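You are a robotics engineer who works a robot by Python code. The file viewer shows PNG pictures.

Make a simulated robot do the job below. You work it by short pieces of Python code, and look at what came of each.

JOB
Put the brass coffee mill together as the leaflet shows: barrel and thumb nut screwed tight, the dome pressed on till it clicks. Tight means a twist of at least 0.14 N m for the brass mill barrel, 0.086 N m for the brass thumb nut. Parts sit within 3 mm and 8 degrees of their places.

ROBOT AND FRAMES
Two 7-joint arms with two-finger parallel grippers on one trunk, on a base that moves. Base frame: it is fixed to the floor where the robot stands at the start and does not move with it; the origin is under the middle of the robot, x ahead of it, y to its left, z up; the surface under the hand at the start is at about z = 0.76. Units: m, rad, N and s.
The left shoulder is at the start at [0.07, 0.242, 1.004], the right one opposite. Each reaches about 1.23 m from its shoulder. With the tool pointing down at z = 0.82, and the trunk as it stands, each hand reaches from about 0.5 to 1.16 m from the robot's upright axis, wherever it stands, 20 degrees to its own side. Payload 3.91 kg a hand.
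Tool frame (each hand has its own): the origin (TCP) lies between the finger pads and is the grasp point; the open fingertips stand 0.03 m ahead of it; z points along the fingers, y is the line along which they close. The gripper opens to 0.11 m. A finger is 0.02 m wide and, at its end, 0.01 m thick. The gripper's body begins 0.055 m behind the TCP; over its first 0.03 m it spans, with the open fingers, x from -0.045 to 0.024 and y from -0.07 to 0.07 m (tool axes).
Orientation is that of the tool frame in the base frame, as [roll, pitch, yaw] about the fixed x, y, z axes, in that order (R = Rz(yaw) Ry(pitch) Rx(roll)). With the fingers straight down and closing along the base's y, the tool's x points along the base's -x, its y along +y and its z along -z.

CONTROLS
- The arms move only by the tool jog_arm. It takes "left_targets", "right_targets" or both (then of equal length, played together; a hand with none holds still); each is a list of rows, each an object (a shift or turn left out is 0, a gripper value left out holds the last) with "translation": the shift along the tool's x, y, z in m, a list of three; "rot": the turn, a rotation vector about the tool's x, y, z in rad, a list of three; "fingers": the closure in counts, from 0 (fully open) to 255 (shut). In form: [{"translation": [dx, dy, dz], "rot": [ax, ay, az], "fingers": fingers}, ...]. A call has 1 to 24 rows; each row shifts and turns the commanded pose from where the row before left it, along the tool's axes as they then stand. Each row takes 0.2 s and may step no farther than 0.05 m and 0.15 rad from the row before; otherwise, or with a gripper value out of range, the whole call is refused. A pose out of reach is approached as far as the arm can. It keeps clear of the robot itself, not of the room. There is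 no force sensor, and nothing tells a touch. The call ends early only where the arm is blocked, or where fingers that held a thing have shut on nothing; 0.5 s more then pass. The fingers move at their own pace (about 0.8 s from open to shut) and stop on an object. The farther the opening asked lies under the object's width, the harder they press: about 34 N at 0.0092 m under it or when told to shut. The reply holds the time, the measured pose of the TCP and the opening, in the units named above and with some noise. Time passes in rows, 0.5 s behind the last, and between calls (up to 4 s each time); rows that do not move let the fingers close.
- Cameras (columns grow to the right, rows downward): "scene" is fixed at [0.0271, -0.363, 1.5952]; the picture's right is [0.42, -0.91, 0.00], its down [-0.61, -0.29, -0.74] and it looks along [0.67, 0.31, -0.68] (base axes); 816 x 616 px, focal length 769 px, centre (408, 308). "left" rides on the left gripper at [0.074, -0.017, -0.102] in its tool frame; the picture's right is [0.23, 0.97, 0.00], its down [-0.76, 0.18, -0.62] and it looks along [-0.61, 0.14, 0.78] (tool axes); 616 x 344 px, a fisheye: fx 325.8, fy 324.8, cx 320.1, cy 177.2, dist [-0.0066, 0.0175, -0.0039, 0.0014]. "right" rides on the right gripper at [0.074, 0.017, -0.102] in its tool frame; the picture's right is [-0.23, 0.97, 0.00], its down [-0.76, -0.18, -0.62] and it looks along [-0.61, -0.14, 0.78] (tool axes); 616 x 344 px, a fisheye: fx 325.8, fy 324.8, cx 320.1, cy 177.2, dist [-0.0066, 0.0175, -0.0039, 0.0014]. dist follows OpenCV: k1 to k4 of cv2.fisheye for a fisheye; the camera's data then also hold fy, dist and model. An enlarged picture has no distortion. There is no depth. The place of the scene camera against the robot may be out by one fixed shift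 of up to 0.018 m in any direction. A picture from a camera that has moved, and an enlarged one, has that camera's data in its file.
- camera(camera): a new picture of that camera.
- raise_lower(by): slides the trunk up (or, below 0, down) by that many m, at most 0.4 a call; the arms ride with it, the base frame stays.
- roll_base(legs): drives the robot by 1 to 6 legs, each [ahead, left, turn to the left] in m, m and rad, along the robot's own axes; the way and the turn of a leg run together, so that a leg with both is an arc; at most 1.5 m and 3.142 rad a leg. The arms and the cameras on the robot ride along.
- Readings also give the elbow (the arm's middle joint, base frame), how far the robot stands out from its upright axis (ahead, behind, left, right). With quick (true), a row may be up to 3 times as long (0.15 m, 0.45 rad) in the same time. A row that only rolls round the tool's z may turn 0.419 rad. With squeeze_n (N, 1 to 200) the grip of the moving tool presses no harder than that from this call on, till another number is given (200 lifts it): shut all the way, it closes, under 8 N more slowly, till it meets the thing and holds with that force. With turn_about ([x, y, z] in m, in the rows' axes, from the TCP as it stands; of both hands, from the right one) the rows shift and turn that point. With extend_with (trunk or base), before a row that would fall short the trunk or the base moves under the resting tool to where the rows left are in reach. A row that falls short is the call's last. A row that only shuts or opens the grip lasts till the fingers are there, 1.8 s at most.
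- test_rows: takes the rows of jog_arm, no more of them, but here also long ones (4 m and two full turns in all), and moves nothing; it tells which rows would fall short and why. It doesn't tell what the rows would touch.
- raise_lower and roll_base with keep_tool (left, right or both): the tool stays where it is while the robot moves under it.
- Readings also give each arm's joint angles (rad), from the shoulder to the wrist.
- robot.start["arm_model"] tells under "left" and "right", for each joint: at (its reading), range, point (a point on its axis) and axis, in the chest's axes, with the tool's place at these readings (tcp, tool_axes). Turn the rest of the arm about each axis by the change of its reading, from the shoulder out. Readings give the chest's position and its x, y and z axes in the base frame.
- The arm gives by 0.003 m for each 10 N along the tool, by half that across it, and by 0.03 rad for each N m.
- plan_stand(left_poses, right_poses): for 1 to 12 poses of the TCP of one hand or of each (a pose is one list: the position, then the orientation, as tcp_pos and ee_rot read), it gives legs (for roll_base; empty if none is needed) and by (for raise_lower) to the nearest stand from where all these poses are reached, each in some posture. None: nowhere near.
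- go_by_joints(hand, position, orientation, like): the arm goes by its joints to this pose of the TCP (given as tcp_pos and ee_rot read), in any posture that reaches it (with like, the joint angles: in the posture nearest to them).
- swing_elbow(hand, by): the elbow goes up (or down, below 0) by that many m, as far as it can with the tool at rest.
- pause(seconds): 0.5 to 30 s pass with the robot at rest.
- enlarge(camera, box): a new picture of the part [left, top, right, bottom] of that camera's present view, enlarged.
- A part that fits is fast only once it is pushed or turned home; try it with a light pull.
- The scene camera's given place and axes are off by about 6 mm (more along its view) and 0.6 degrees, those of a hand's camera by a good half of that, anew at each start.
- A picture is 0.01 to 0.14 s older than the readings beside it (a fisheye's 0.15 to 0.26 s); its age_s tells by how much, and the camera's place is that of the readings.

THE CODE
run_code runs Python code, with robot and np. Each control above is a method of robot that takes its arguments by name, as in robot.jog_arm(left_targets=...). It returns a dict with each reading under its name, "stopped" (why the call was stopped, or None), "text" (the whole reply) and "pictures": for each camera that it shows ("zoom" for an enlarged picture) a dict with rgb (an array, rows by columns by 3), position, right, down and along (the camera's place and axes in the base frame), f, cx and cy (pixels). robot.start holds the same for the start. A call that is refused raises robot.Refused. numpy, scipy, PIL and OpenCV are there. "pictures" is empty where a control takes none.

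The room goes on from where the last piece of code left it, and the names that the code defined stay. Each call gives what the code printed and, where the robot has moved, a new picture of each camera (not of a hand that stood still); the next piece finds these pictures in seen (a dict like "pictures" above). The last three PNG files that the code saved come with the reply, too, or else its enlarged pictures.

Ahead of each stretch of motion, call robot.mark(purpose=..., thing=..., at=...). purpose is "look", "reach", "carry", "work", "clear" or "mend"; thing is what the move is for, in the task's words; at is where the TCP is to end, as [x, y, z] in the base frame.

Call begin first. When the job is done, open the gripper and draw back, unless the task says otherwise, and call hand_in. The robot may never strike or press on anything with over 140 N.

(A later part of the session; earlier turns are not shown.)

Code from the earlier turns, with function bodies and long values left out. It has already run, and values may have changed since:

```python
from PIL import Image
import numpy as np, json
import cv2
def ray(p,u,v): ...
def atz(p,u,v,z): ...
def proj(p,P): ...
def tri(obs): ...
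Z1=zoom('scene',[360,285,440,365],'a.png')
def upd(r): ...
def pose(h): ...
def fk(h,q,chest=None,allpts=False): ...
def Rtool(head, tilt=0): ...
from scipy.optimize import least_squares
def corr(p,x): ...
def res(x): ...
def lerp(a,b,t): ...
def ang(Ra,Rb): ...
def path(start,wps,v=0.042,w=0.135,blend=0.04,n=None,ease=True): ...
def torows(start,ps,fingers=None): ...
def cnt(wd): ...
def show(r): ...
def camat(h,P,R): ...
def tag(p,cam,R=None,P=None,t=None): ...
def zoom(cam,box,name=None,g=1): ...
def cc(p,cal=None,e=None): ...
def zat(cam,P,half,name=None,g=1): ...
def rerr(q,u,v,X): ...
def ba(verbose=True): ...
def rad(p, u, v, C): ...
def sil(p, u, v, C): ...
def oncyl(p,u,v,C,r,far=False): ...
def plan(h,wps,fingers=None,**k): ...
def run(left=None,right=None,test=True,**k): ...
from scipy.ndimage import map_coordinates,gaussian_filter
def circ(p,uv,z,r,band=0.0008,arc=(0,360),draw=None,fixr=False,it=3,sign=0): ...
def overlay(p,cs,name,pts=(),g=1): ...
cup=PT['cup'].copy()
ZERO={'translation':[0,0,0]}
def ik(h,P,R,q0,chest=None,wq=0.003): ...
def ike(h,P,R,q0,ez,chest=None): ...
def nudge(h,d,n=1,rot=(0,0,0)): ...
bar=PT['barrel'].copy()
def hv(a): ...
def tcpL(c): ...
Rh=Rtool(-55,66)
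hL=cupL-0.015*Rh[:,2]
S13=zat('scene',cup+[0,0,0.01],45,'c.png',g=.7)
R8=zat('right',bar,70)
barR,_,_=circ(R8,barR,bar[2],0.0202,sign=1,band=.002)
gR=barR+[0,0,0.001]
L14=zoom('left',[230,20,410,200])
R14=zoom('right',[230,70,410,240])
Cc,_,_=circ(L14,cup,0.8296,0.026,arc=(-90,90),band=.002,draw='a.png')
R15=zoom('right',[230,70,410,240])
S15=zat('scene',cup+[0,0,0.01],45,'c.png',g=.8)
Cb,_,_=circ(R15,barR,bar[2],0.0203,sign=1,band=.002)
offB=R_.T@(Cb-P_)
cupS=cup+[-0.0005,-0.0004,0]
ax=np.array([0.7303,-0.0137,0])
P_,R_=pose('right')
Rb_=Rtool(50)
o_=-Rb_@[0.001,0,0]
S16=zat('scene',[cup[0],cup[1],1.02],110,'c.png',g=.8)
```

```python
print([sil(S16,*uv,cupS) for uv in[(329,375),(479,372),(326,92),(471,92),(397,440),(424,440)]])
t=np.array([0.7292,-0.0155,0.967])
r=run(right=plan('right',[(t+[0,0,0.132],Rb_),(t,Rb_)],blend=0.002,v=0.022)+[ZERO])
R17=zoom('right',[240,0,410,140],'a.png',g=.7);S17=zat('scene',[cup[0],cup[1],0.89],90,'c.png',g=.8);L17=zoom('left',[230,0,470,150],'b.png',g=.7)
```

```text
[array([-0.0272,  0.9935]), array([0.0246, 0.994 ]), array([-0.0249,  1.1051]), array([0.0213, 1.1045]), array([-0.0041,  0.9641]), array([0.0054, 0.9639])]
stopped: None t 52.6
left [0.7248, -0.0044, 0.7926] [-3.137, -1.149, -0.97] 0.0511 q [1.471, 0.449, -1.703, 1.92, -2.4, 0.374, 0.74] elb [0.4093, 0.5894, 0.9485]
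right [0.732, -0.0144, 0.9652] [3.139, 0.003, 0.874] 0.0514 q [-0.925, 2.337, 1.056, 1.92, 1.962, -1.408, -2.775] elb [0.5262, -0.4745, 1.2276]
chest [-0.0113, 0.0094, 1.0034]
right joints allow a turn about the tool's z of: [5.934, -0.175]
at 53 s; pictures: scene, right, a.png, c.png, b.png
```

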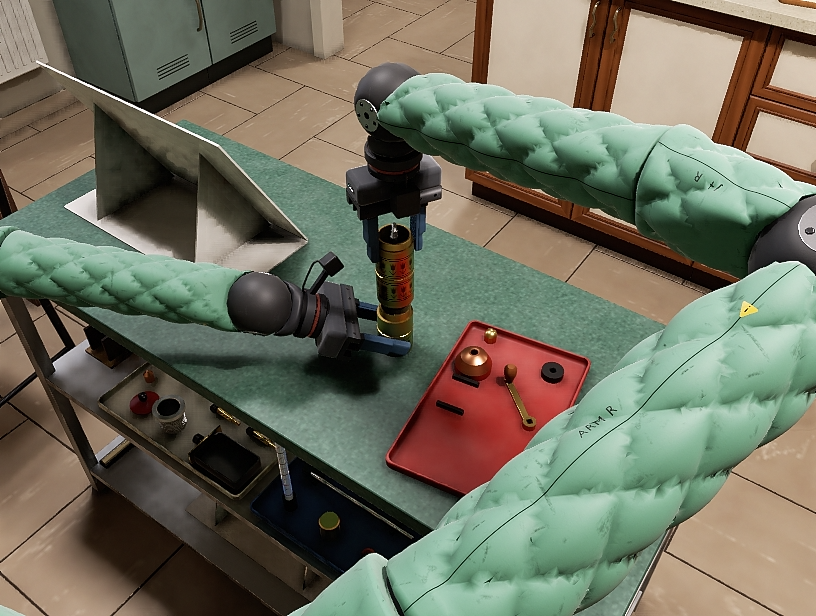

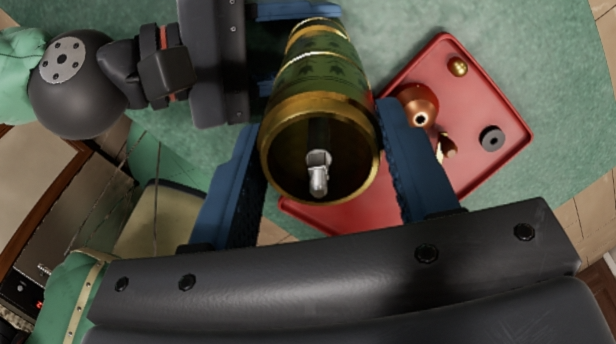

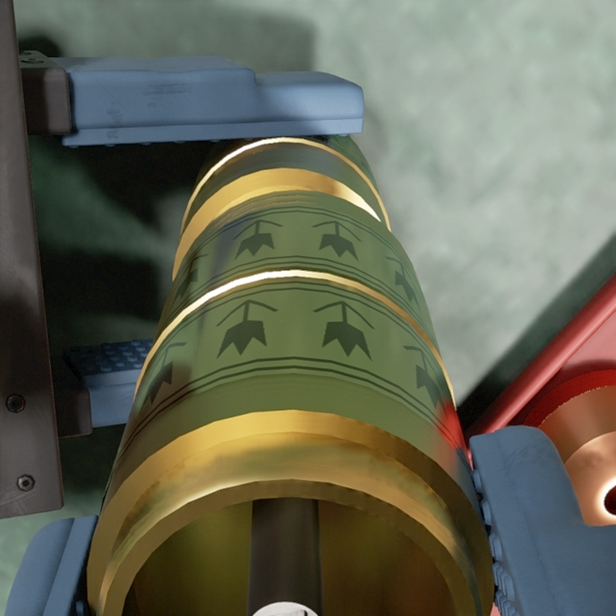

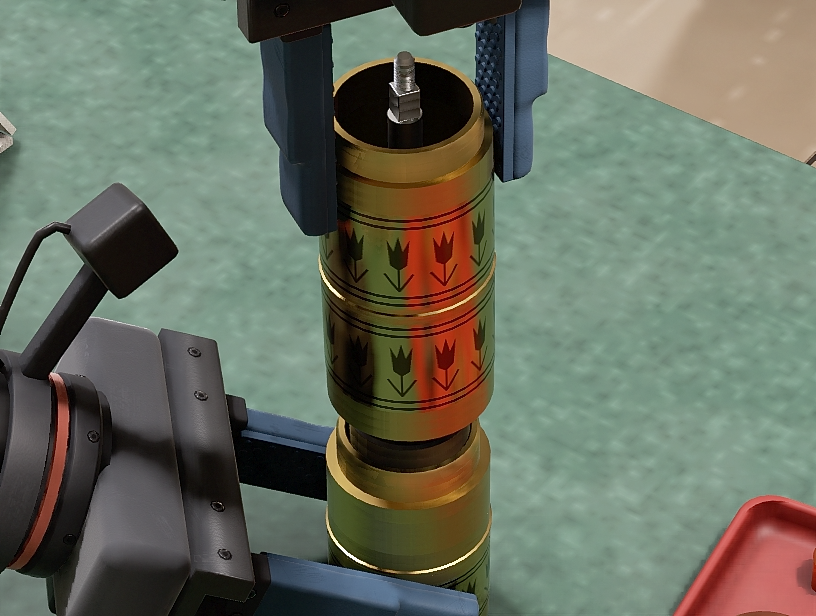

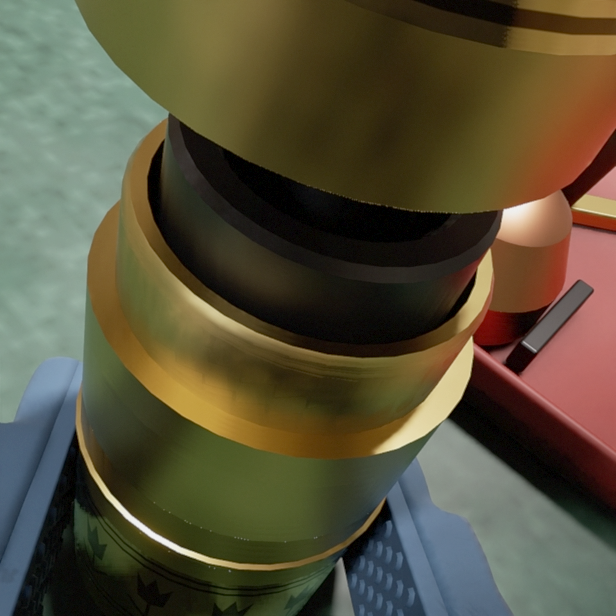

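```python
L17b=zoom('left',[200,0,500,170]);S17b=zat('scene',cup+[0,0,0.01],45)
Cc,_,_=circ(L17b,cupS,0.8296,0.026,arc=(-85,85),band=.002)
for z in(0.854,0.856,0.858):
    Cb,rb,_=circ(L17b,cupS+[0.002,0,0],z,0.026,arc=(-65,60),band=.003);print(z,(Cb-Cc)@hv(-55),(Cb-Cc)@hv(35))
overlay(L17b,[(Cc,.026),(Cb,rb)],'a.png',g=.7)
Image.fromarray(S17b['rgb']).save('b.png')
```

```text
circ [ 0.7323 -0.0162  0.8296] r 0.0266 px [287.5 287. ] med 0.06 mm
 circ [ 0.7364 -0.0156  0.854 ] r 0.0254 px [314.4 129. ] med 0.79 mm
0.854 0.0018592739339775542 0.0036864245627519047
 circ [ 0.7322 -0.0098  0.856 ] r 0.0207 px [319.3 145.7] med 0.78 mm
0.856 -0.00530466278155289 0.0036003309557218754
 circ [ 0.7293 -0.0059  0.858 ] r 0.0183 px [325.1 153.1] med 0.99 mm
0.858 -0.010170161323611655 0.003517476919945795
at 53 s; pictures: a.png, b.png
```

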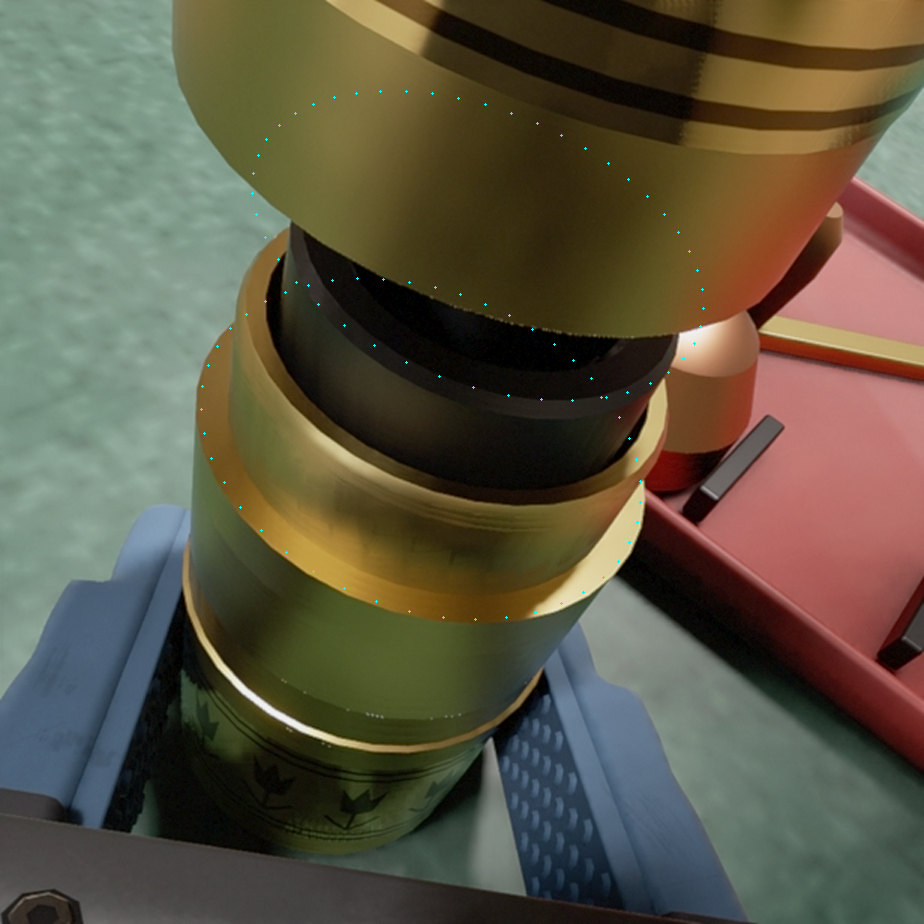

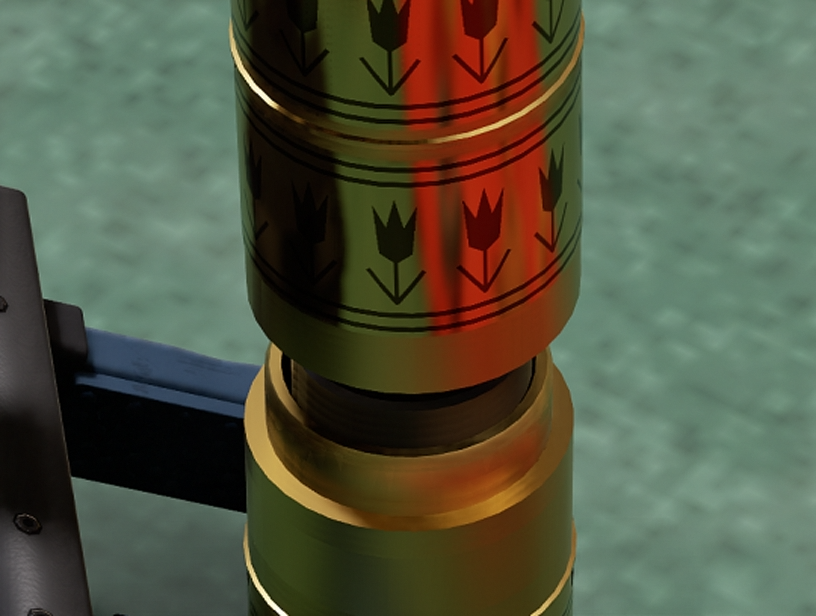

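```python
def fitpts(p,uvs,z,r=None):
    P=np.array([atz(cc(p),u,v,z)[:2] for u,v in uvs]);s=least_squares(lambda x:(np.linalg.norm(P-x[:2],axis=1)-(r or x[2]))*1e3,[cup[0],cup[1],0.026],x_scale=1e-3);return s.x,s.fun.round(1)
uvs=np.array([(174,60),(188,115),(228,168),(290,222),(420,288),(520,322),(620,337),(700,328),(752,307),(800,262)])/1.5
for z in(0.852,0.854,0.856):
    x,f=fitpts(L17b,uvs,z);d=np.r_[x[:2]-Cc[:2],0];print(z,x,f,d@hv(-55),d@hv(35))
print([sil(L17b,u/1.5,v/1.5,Cc) for u,v in[(173,20),(850,178),(192,480),(600,585)]])
print([sil(S17b,u,v,cupS) for u,v in[(245,270),(581,270),(245,450),(574,450)]])
Cs1,_,_=circ(S17b,cupS,0.8296,0.026,arc=(-80,80),band=.002)
print(fitpts(S17b,[(250,308),(270,342),(300,368),(350,388),(412,394),(470,387),(520,367),(550,345),(575,308)],0.855))
```

```text
0.852 [ 0.7453 -0.035   0.034 ] [-0.5  0.2  0.3  0.3 -0.3 -0.1  0.1 -0.1 -0.3  0.3] 0.022835866666758905 -0.00015578791741097502
0.854 [ 0.7432 -0.0307  0.0324] [-0.5  0.2  0.3  0.3 -0.3 -0.1  0.1 -0.1 -0.2  0.3] 0.018148524349375108 0.000614979920017747
0.856 [ 0.7412 -0.0265  0.0308] [-0.4  0.2  0.3  0.3 -0.3 -0.1  0.1 -0.1 -0.2  0.3] 0.013461182013338931 0.0013857477592437895
[array([-0.0293,  0.8632]), array([0.0225, 0.8682]), array([-0.0266,  0.8176]), array([0.026 , 0.8254])]
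[array([-0.025,  0.862]), array([0.0268, 0.8612]), array([-0.026 ,  0.8235]), array([0.026 , 0.8226])]
 circ [ 0.7317 -0.0146  0.8296] r 0.0260 px [409.3 415.4] med 0.06 mm
(array([ 0.7356, -0.0134,  0.026 ]), array([-0.2, -0. ,  0.3,  0.2, -0.2, -0.1, -0.1,  0. ,  0.1]))
at 53 s; pictures: none, as the robot has not moved
```

```python
r=run(right=nudge('right',[-0.0031,-0.0005,-0.003])+nudge('right',[0,0,-0.0085],2)+[ZERO],test=False)
L18=zoom('left',[200,0,500,170],'a.png',g=.8);S18=zat('scene',cup+[0,0,0.01],45,'b.png')
```

```text
stopped: None t 53.6
left [0.7248, -0.0044, 0.7926] [-3.136, -1.151, -0.972] 0.0511 q [1.47, 0.449, -1.702, 1.92, -2.402, 0.374, 0.742] elb [0.4093, 0.5894, 0.9485]
right [0.7303, -0.0139, 0.9553] [3.137, 0.003, 0.874] 0.0514 q [-0.932, 2.335, 1.047, 1.934, 1.95, -1.395, -2.765] elb [0.5286, -0.4715, 1.2258]
chest [-0.0115, 0.0095, 1.0034]
right joints allow a turn about the tool's z of: [5.934, -0.175]
at 54 s; pictures: scene, right, a.png, b.png
```

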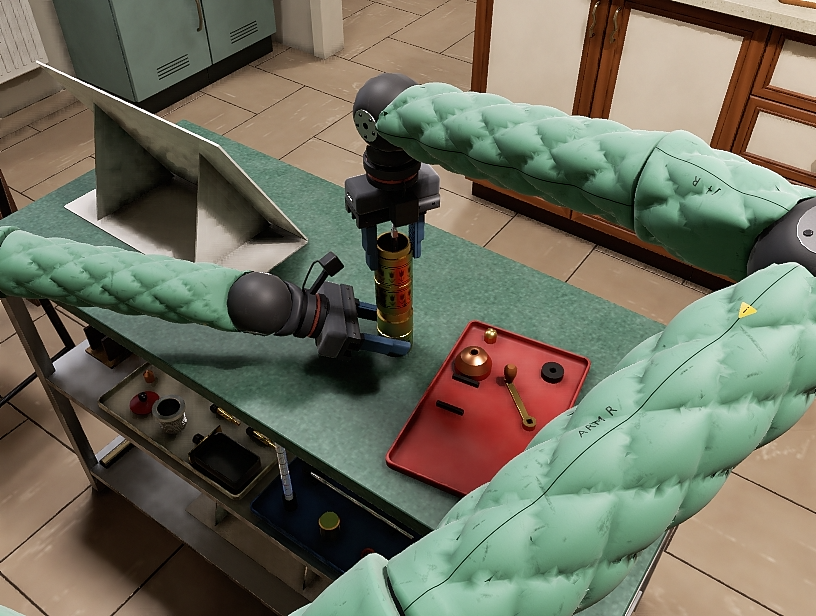

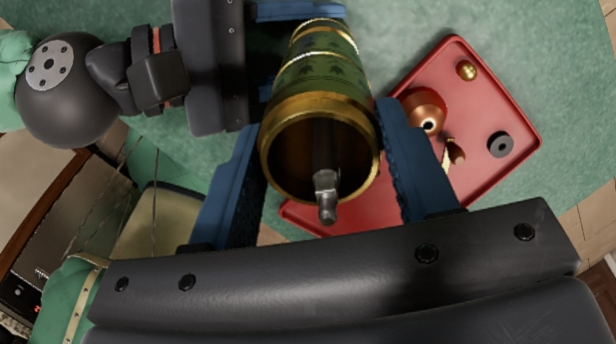

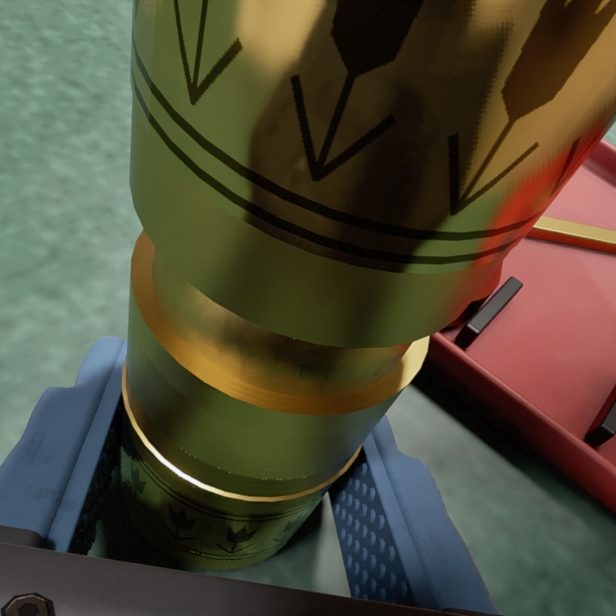

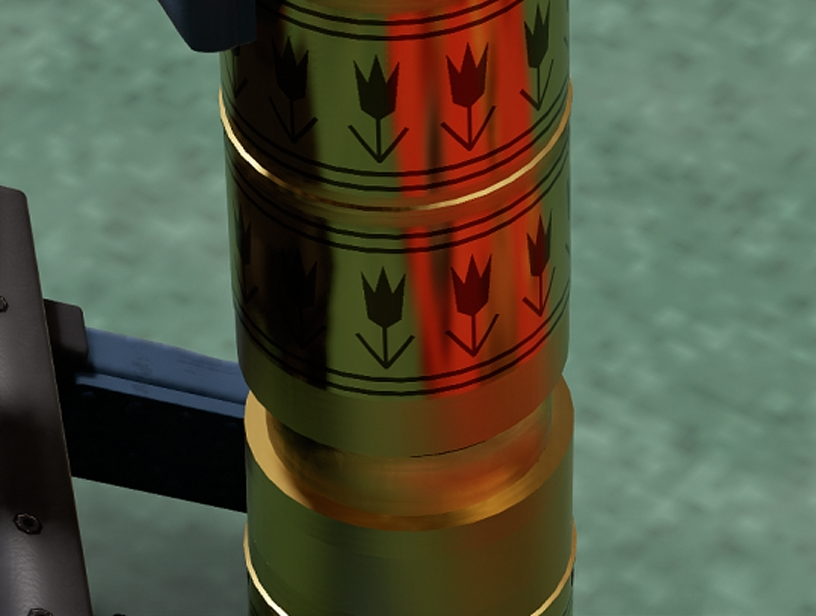

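```python
print([sil(L18,u,v,Cc) for u,v in[(130,150),(550,205),(129,320),(400,390)]])
print([sil(S18,u,v,cupS) for u,v in[(236,345),(569,345),(220,60),(569,50),(245,450),(574,450)]])
R18=zoom('right',[230,70,410,240],'a.png',g=.7)
```

```text
[array([-0.0273,  0.8485]), array([0.0268, 0.8612]), array([-0.0264,  0.8175]), array([0.0261, 0.8253])]
[array([-0.0268,  0.8463]), array([0.0251, 0.8453]), array([-0.0277,  0.9049]), array([0.0247, 0.9058]), array([-0.026 ,  0.8235]), array([0.026 , 0.8226])]
at 54 s; pictures: a.png
```

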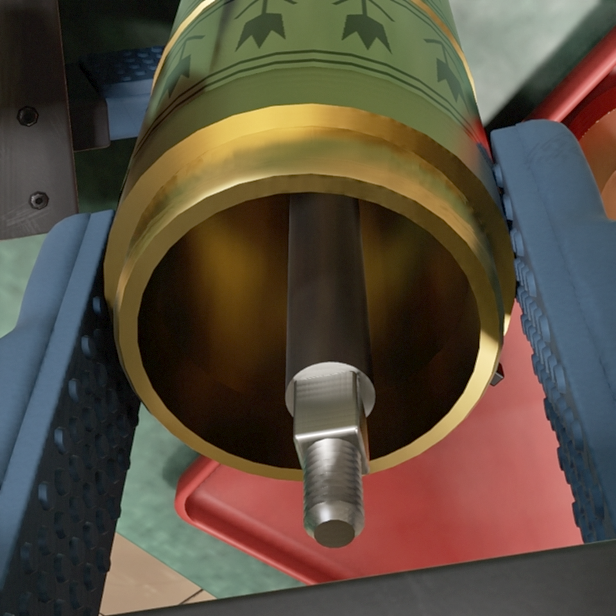

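```python
r=run(right=nudge('right',0.0009*hv(-63))+nudge('right',[0,0,-0.006],3)+[ZERO],test=False)
L19=zoom('left',[200,0,500,170],'a.png',g=.8);S19=zat('scene',cup+[0,0,0.01],45,'b.png')
```

```text
stopped: None t 54.7
left [0.7248, -0.0044, 0.7926] [-3.136, -1.151, -0.972] 0.0511 q [1.47, 0.449, -1.702, 1.92, -2.4, 0.374, 0.742] elb [0.4093, 0.5894, 0.9485]
right [0.7284, -0.0137, 0.9483] [3.137, 0.003, 0.874] 0.0514 q [-0.937, 2.335, 1.042, 1.937, 1.944, -1.386, -2.763] elb [0.5266, -0.4728, 1.2249]
chest [-0.0115, 0.0095, 1.0034]
right joints allow a turn about the tool's z of: [5.934, -0.175]
at 55 s; pictures: scene, right, a.png, b.png
```

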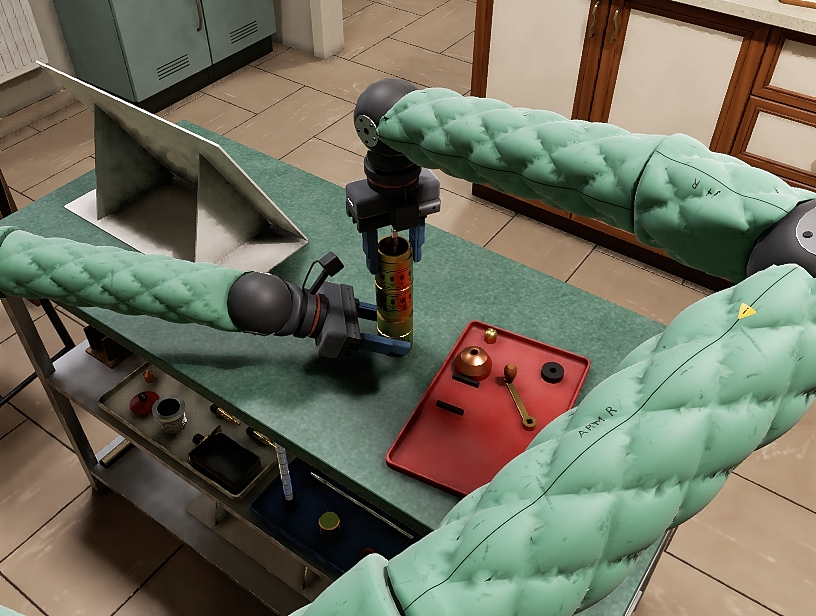

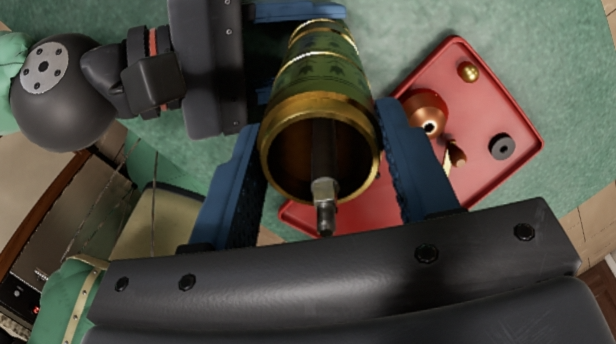

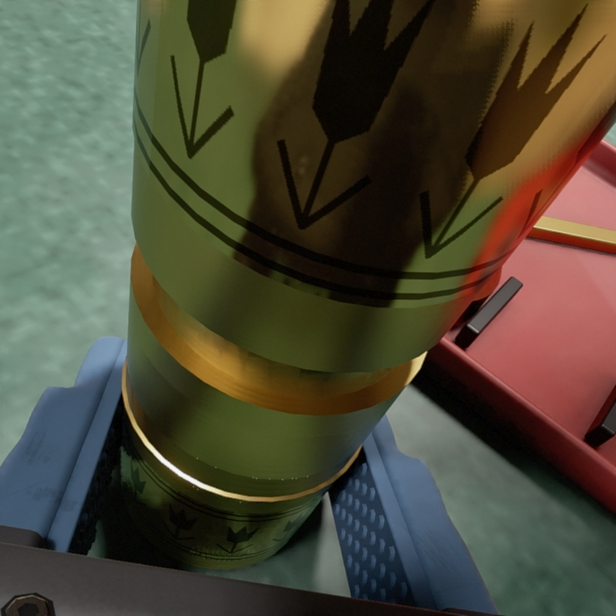

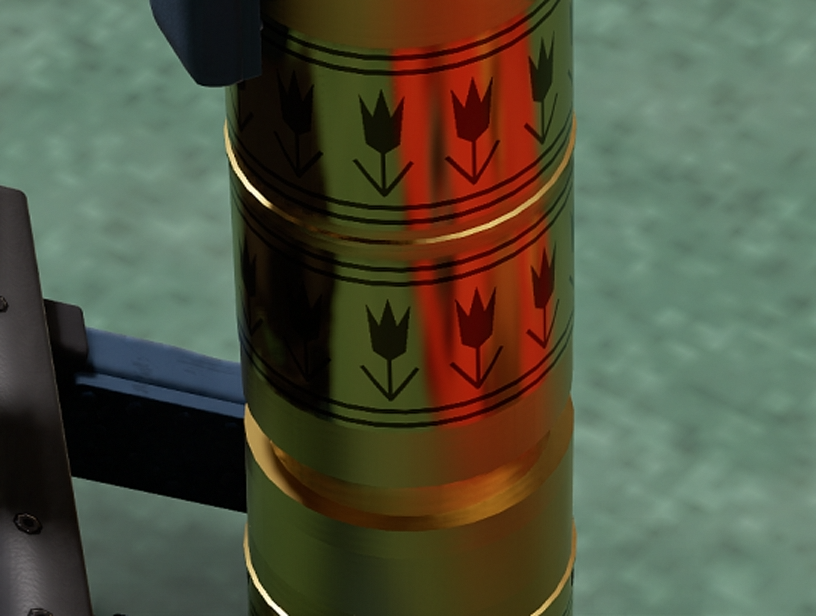

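```python
r=run(right=nudge('right',[0,0,-0.0045],2)+[ZERO],test=False)
L19=zoom('left',[200,0,500,170],'a.png',g=.8);S19=zat('scene',cup+[0,0,0.01],45,'b.png')
```

```text
stopped: None t 55.4
left [0.7246, -0.0043, 0.7929] [-3.136, -1.152, -0.971] 0.0511 q [1.47, 0.449, -1.702, 1.918, -2.4, 0.372, 0.742] elb [0.4093, 0.5894, 0.9485]
right [0.7281, -0.0129, 0.9456] [3.135, 0.001, 0.874] 0.0514 q [-0.939, 2.335, 1.038, 1.941, 1.937, -1.382, -2.759] elb [0.5315, -0.4729, 1.2274]
chest [-0.0118, 0.0094, 1.0036]
right joints allow a turn about the tool's z of: [5.934, -0.175]
at 55 s; pictures: scene, a.png, b.png
```

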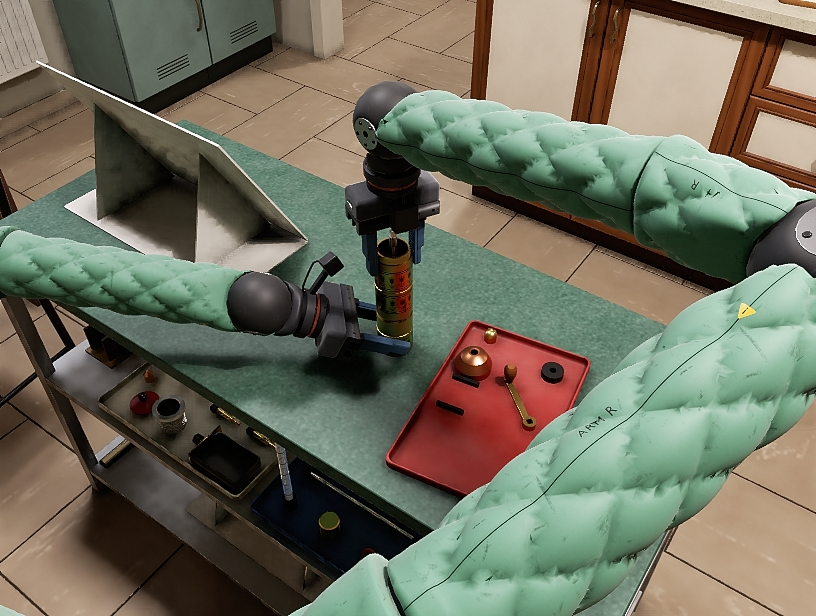

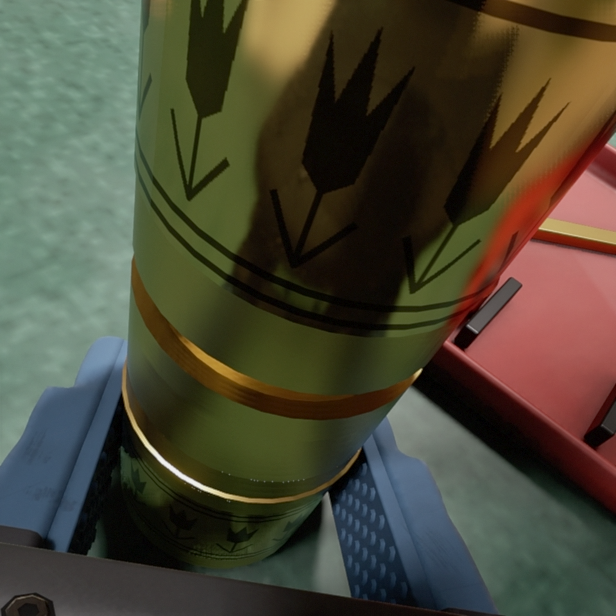

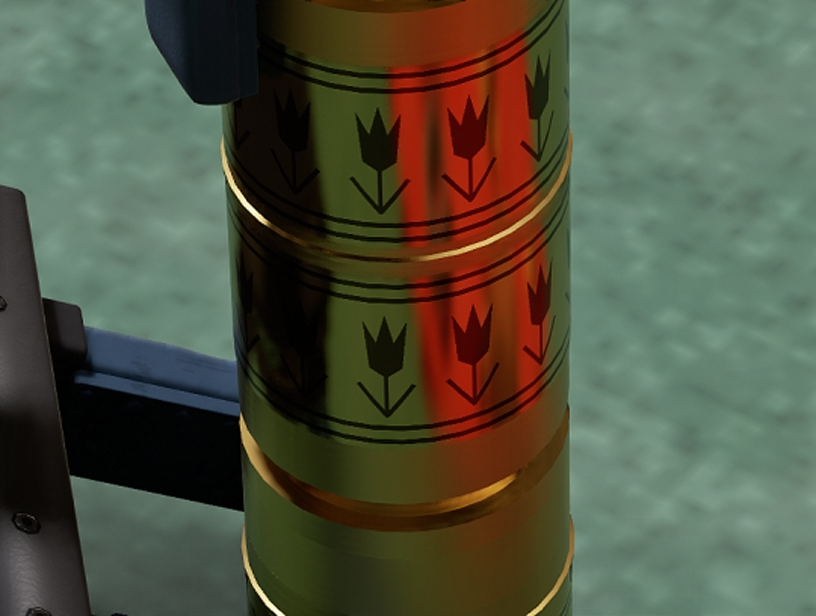

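```python
def screw(a,dz,n,lat=None):
    rows=[{'translation':[0,0,dz/n],'rot':[0,0,a/n]} for _ in range(n)]
    if lat is not None: rows[0]['translation']=[float(x) for x in np.array(rows[0]['translation'])+pose('right')[1].T@lat]
    return rows
robot.mark(purpose='work',thing='brass mill barrel',at=[0.729,-0.014,0.9405])
r=run(right=screw(1.6,0.001,11,0.0017*hv(-63)),test=False,turn_about=[0.0011,-0.0008,0])
L20=zoom('left',[200,0,500,170],'a.png',g=.8);S20=zat('scene',cup+[0,0,0.01],45,'b.png')
```

```text
stopped: None t 58.2
left [0.7229, -0.0037, 0.7931] [-3.122, -1.147, -0.977] 0.0511 q [1.466, 0.447, -1.7, 1.92, -2.407, 0.384, 0.744] elb [0.4093, 0.5873, 0.9466]
right [0.7288, -0.0147, 0.9446] [-3.129, 0.001, -0.726] 0.0511 q [-0.805, 2.4, 0.85, 1.944, 2.03, -1.25, -1.215] elb [0.5073, -0.4555, 1.2785]
chest [-0.0124, 0.0089, 1.0041]
right joints allow a turn about the tool's z of: [4.363, -1.745]
at 58 s; pictures: scene, right, a.png, b.png
```

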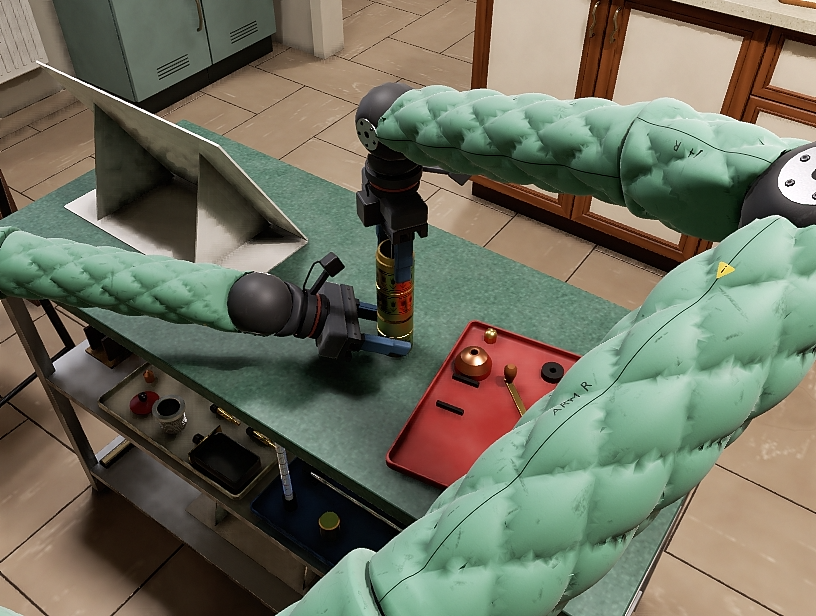

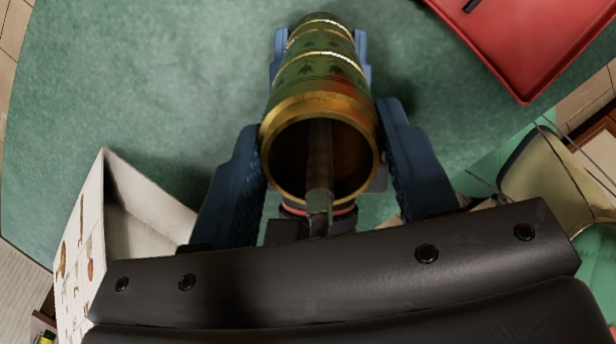

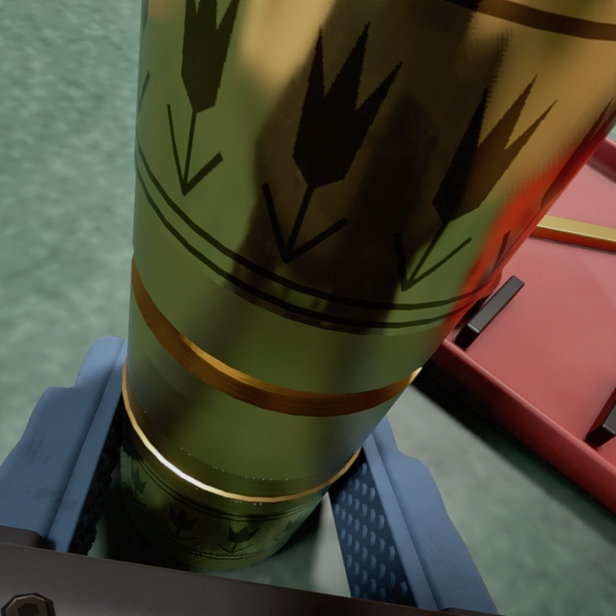

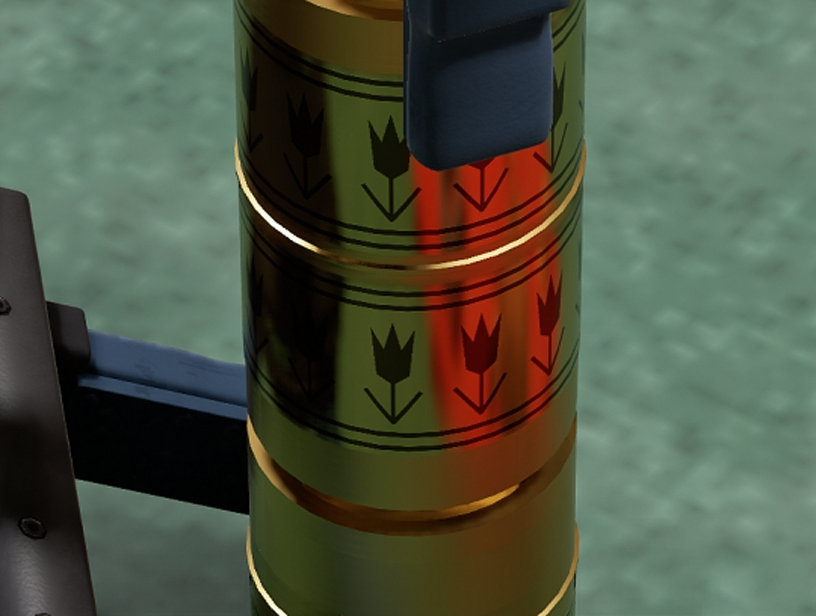

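```python
def strip(p,C=None,r=0.0266,z0=0.795,z1=0.86,a=35):
    C=Cc if C is None else C
    q=cc(p);a0=np.arctan2(*(q['position']-C)[1::-1]);zs=np.arange(z1,z0,-0.0001);th=a0+np.radians(np.linspace(-a,a,200))
    X=np.array([[C[0]+r*np.cos(t_),C[1]+r*np.sin(t_),z] for z in zs for t_ in th]);w=proj(q,X).reshape(len(zs),-1,2).astype('float32')
    return zs,w
zs_,wmap=strip(L19)
def gap(p,save=None):
    im=cv2.remap(p['rgb'],wmap[...,0]-.5,wmap[...,1]-.5,cv2.INTER_LINEAR);f=im[:,85:115].astype(float).mean(1)
    rg=(f[:,0]-f[:,1]);m=(zs_>0.822)&(zs_<0.842);g=np.gradient(gaussian_filter(rg,2))
    top=zs_[m][np.argmax(g[m])];bot=zs_[m][np.argmin(g[m])]
    print(' gap %.2f mm (%.4f %.4f)'%((top-bot)*1e3,top,bot));return im
Image.fromarray(np.hstack([gap(L19),gap(L20)])).resize((800,1300)).save('a.png')
```

```text
gap 6.40 mm (0.8352 0.8288)
 gap 5.80 mm (0.8354 0.8296)
at 58 s; pictures: a.png
```

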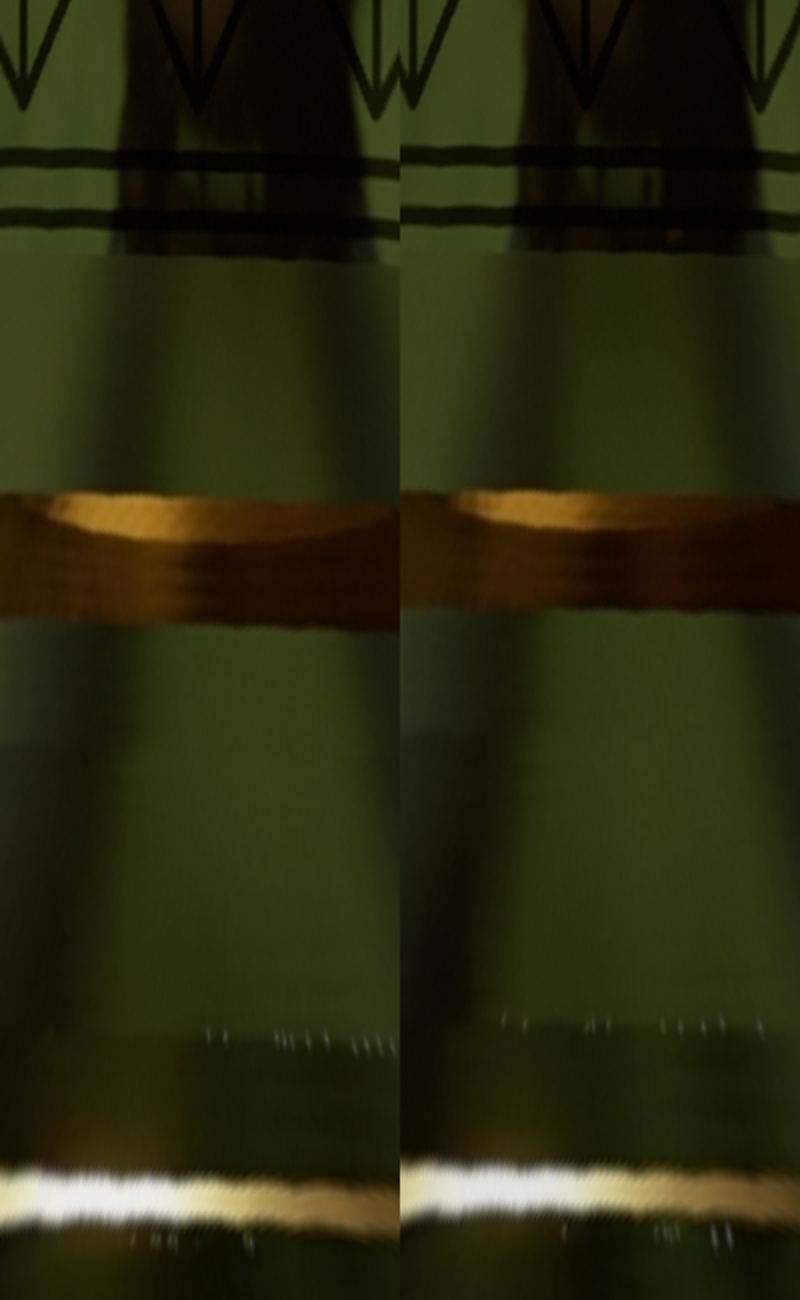

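```python
S21a=zat('scene',[cup[0],cup[1],0.80],45)
try:
    r=run(right=screw(4.05,0.0012,14),test=False,turn_about=[0.0011,-0.0004,0])
except robot.Refused as e:
    print(e)
    r=run(right=screw(4.05,0,14),test=False,turn_about=[0.0011,-0.0004,0])
L21=zoom('left',[200,0,500,170],'a.png',g=.8);S21=zat('scene',[cup[0],cup[1],0.80],45);gap(L21)
Image.fromarray(np.hstack([S21a['rgb'][:,200:620],S21['rgb'][:,200:620]])).save('b.png')
```

```text
stopped: None t 61.5
left [0.7227, -0.0033, 0.793] [-3.137, -1.151, -0.966] 0.0511 q [1.463, 0.449, -1.695, 1.92, -2.409, 0.382, 0.745] elb [0.4065, 0.5907, 0.9469]
right [0.7289, -0.015, 0.9441] [3.135, -0.002, 1.509] 0.0511 q [-0.744, 2.443, 0.761, 1.943, 2.079, -1.197, 2.798] elb [0.501, -0.4388, 1.3032]
chest [-0.0114, 0.0096, 1.003]
right joints allow a turn about the tool's z of: [0.175, -5.934]
 gap 4.40 mm (0.8340 0.8296)
at 61 s; pictures: scene, right, a.png, b.png
```

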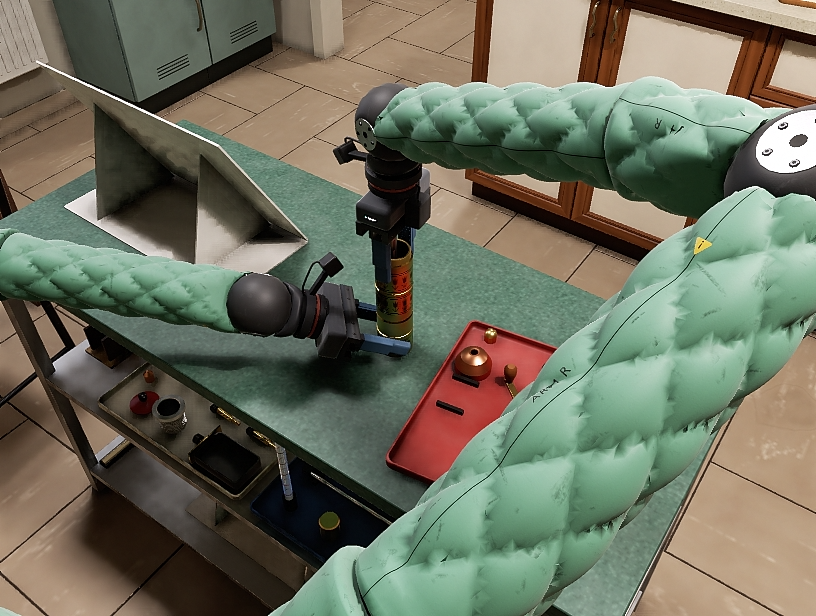

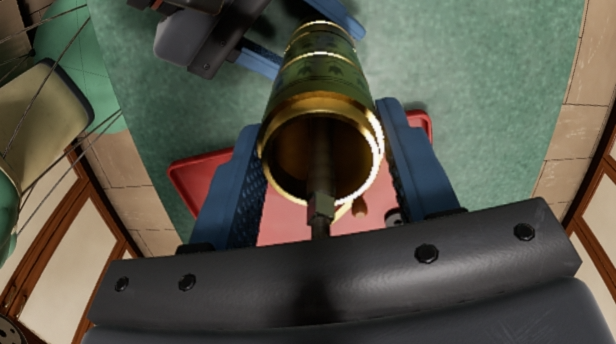

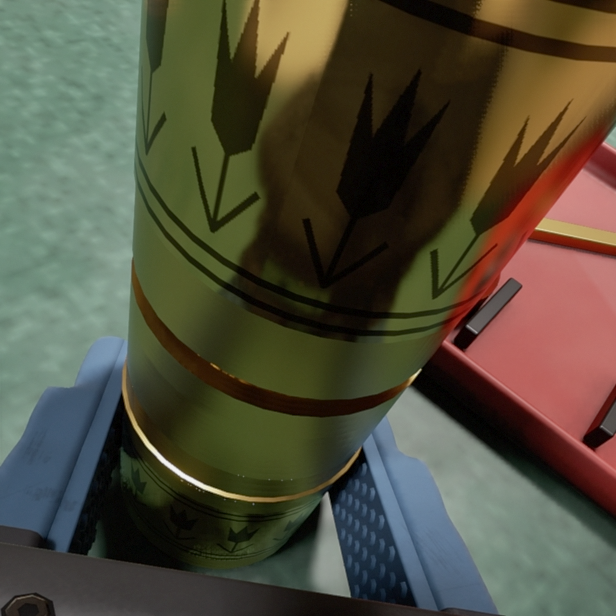

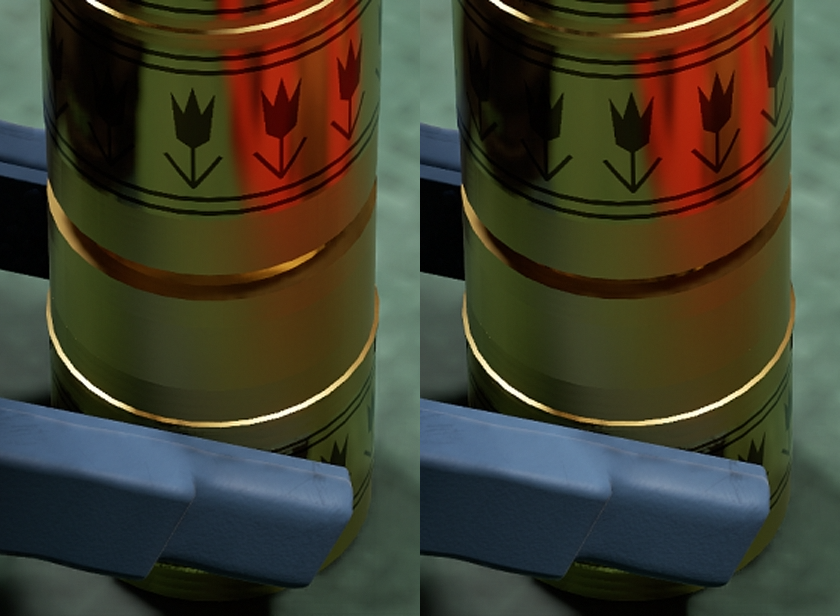

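```python
def rewind(a,wd,shift=(0,0,0)):
    n=int(np.ceil((a-0.14)/0.41))
    return [{'fingers':cnt(wd)},{'translation':list(shift),'rot':[0,0,-0.14]}]+screw(-(a-0.14),0,n)+[ZERO,{'fingers':255}]
robot.mark(purpose='work',thing='brass mill barrel',at=[0.729,-0.014,0.942])
r=run(right=rewind(5.7,0.067,(0.0011,-0.0004,-0.0015)),test=False)
r=run(right=screw(5.7,0.0022,16),test=False)
L22=zoom('left',[200,0,500,170],'a.png',g=.8);S22=zat('scene',[cup[0],cup[1],0.80],45,'b.png');gap(L22)
```

```text
stopped: None t 66.4
left [0.723, -0.0048, 0.7924] [-3.134, -1.15, -0.968] 0.0511 q [1.463, 0.449, -1.696, 1.922, -2.409, 0.382, 0.745] elb [0.4117, 0.5876, 0.9468]
right [0.7289, -0.0146, 0.9447] [3.138, 0.003, 0.928] 0.0513 q [-1.026, 2.304, 1.15, 1.943, 1.89, -1.445, -2.789] elb [0.5381, -0.4812, 1.1909]
chest [-0.0094, 0.0091, 1.0038]
right joints allow a turn about the tool's z of: [5.934, -0.175]
stopped: None t 70.1
left [0.7228, -0.0047, 0.7923] [3.139, -1.155, -0.958] 0.0511 q [1.461, 0.449, -1.693, 1.922, -2.41, 0.38, 0.747] elb [0.4107, 0.5875, 0.9463]
right [0.7296, -0.0138, 0.9427] [3.135, 0.0, 1.504] 0.0513 q [-0.735, 2.456, 0.744, 1.943, 2.087, -1.182, 2.801] elb [0.4954, -0.4331, 1.308]
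chest [-0.0093, 0.0095, 1.0034]
right joints allow a turn about the tool's z of: [0.175, -5.934]
 gap 2.40 mm (0.8319 0.8295)
at 70 s; pictures: scene, a.png, b.png
```

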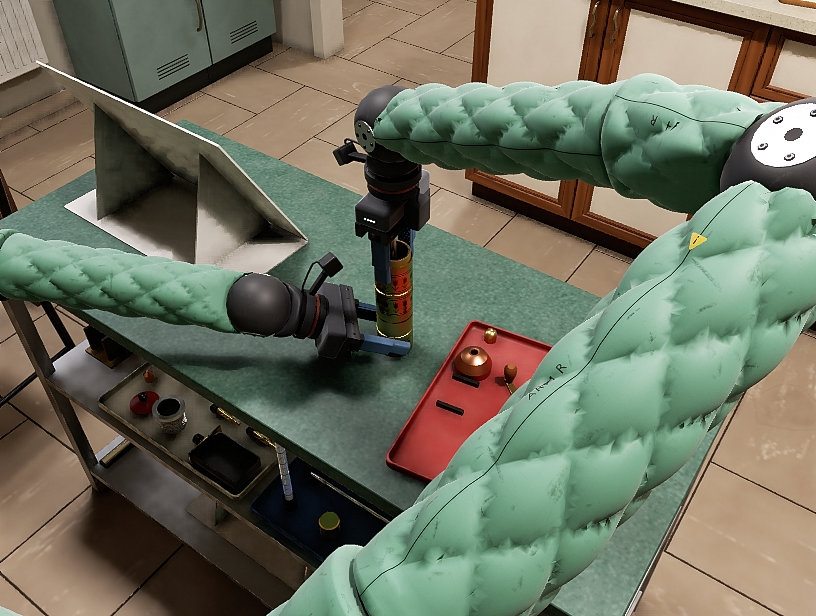

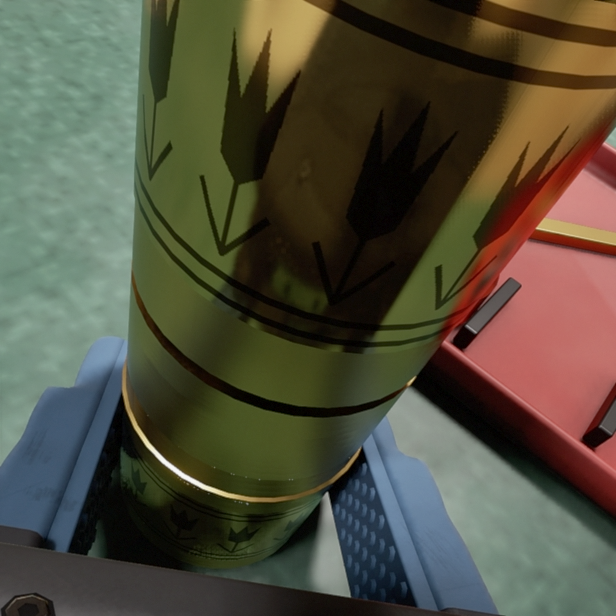

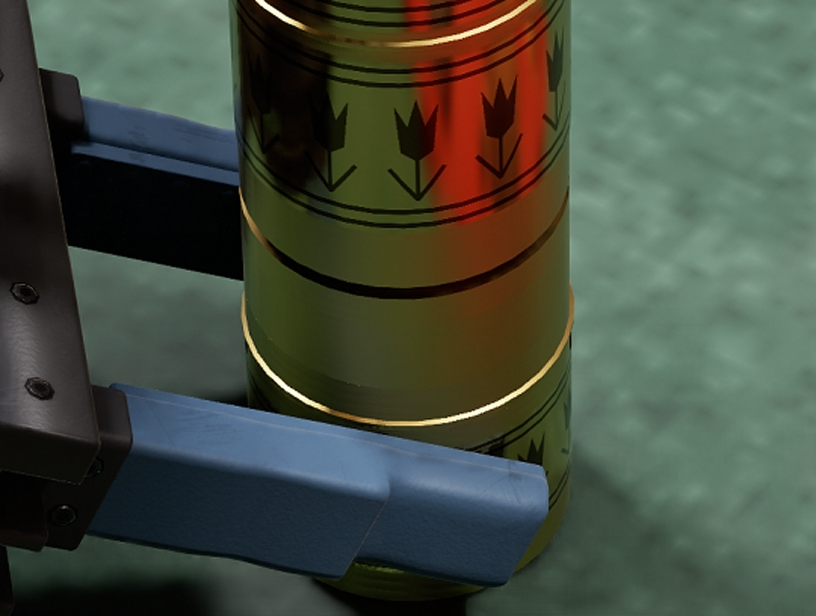

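```python
sh=pose('right')[1].T@(0.0005*hv(-63))
r=run(right=rewind(5.7,0.067,(float(sh[0]),float(sh[1]),0)),test=False,squeeze_n=12)
r=run(right=screw(5.7,0.002,17),test=False)
L23=zoom('left',[200,0,500,170],'a.png',g=.8);S23=zat('scene',[cup[0],cup[1],0.80],45,'b.png');gap(L23)
```

```text
stopped: None t 75.5
left [0.7231, -0.0049, 0.7923] [-3.137, -1.15, -0.965] 0.0511 q [1.466, 0.449, -1.696, 1.922, -2.405, 0.384, 0.745] elb [0.4079, 0.5884, 0.9458]
right [0.7298, -0.0166, 0.9427] [3.142, 0.002, 0.921] 0.0517 q [-1.028, 2.302, 1.147, 1.941, 1.89, -1.442, -2.786] elb [0.5421, -0.4791, 1.1901]
chest [-0.0106, 0.0106, 1.0029]
right joints allow a turn about the tool's z of: [5.934, -0.175]
stopped: None t 79.6
left [0.7229, -0.0051, 0.7924] [-3.118, -1.15, -0.984] 0.0511 q [1.464, 0.449, -1.696, 1.922, -2.414, 0.386, 0.744] elb [0.4076, 0.5858, 0.9446]
right [0.7288, -0.0143, 0.9392] [3.136, -0.006, 1.501] 0.0508 q [-0.707, 2.48, 0.698, 1.944, 2.117, -1.143, 2.782] elb [0.4931, -0.4246, 1.3226]
chest [-0.0107, 0.0109, 1.0031]
right joints allow a turn about the tool's z of: [0.175, -5.934]
 gap 0.80 mm (0.8306 0.8298)
at 80 s; pictures: scene, a.png, b.png
```

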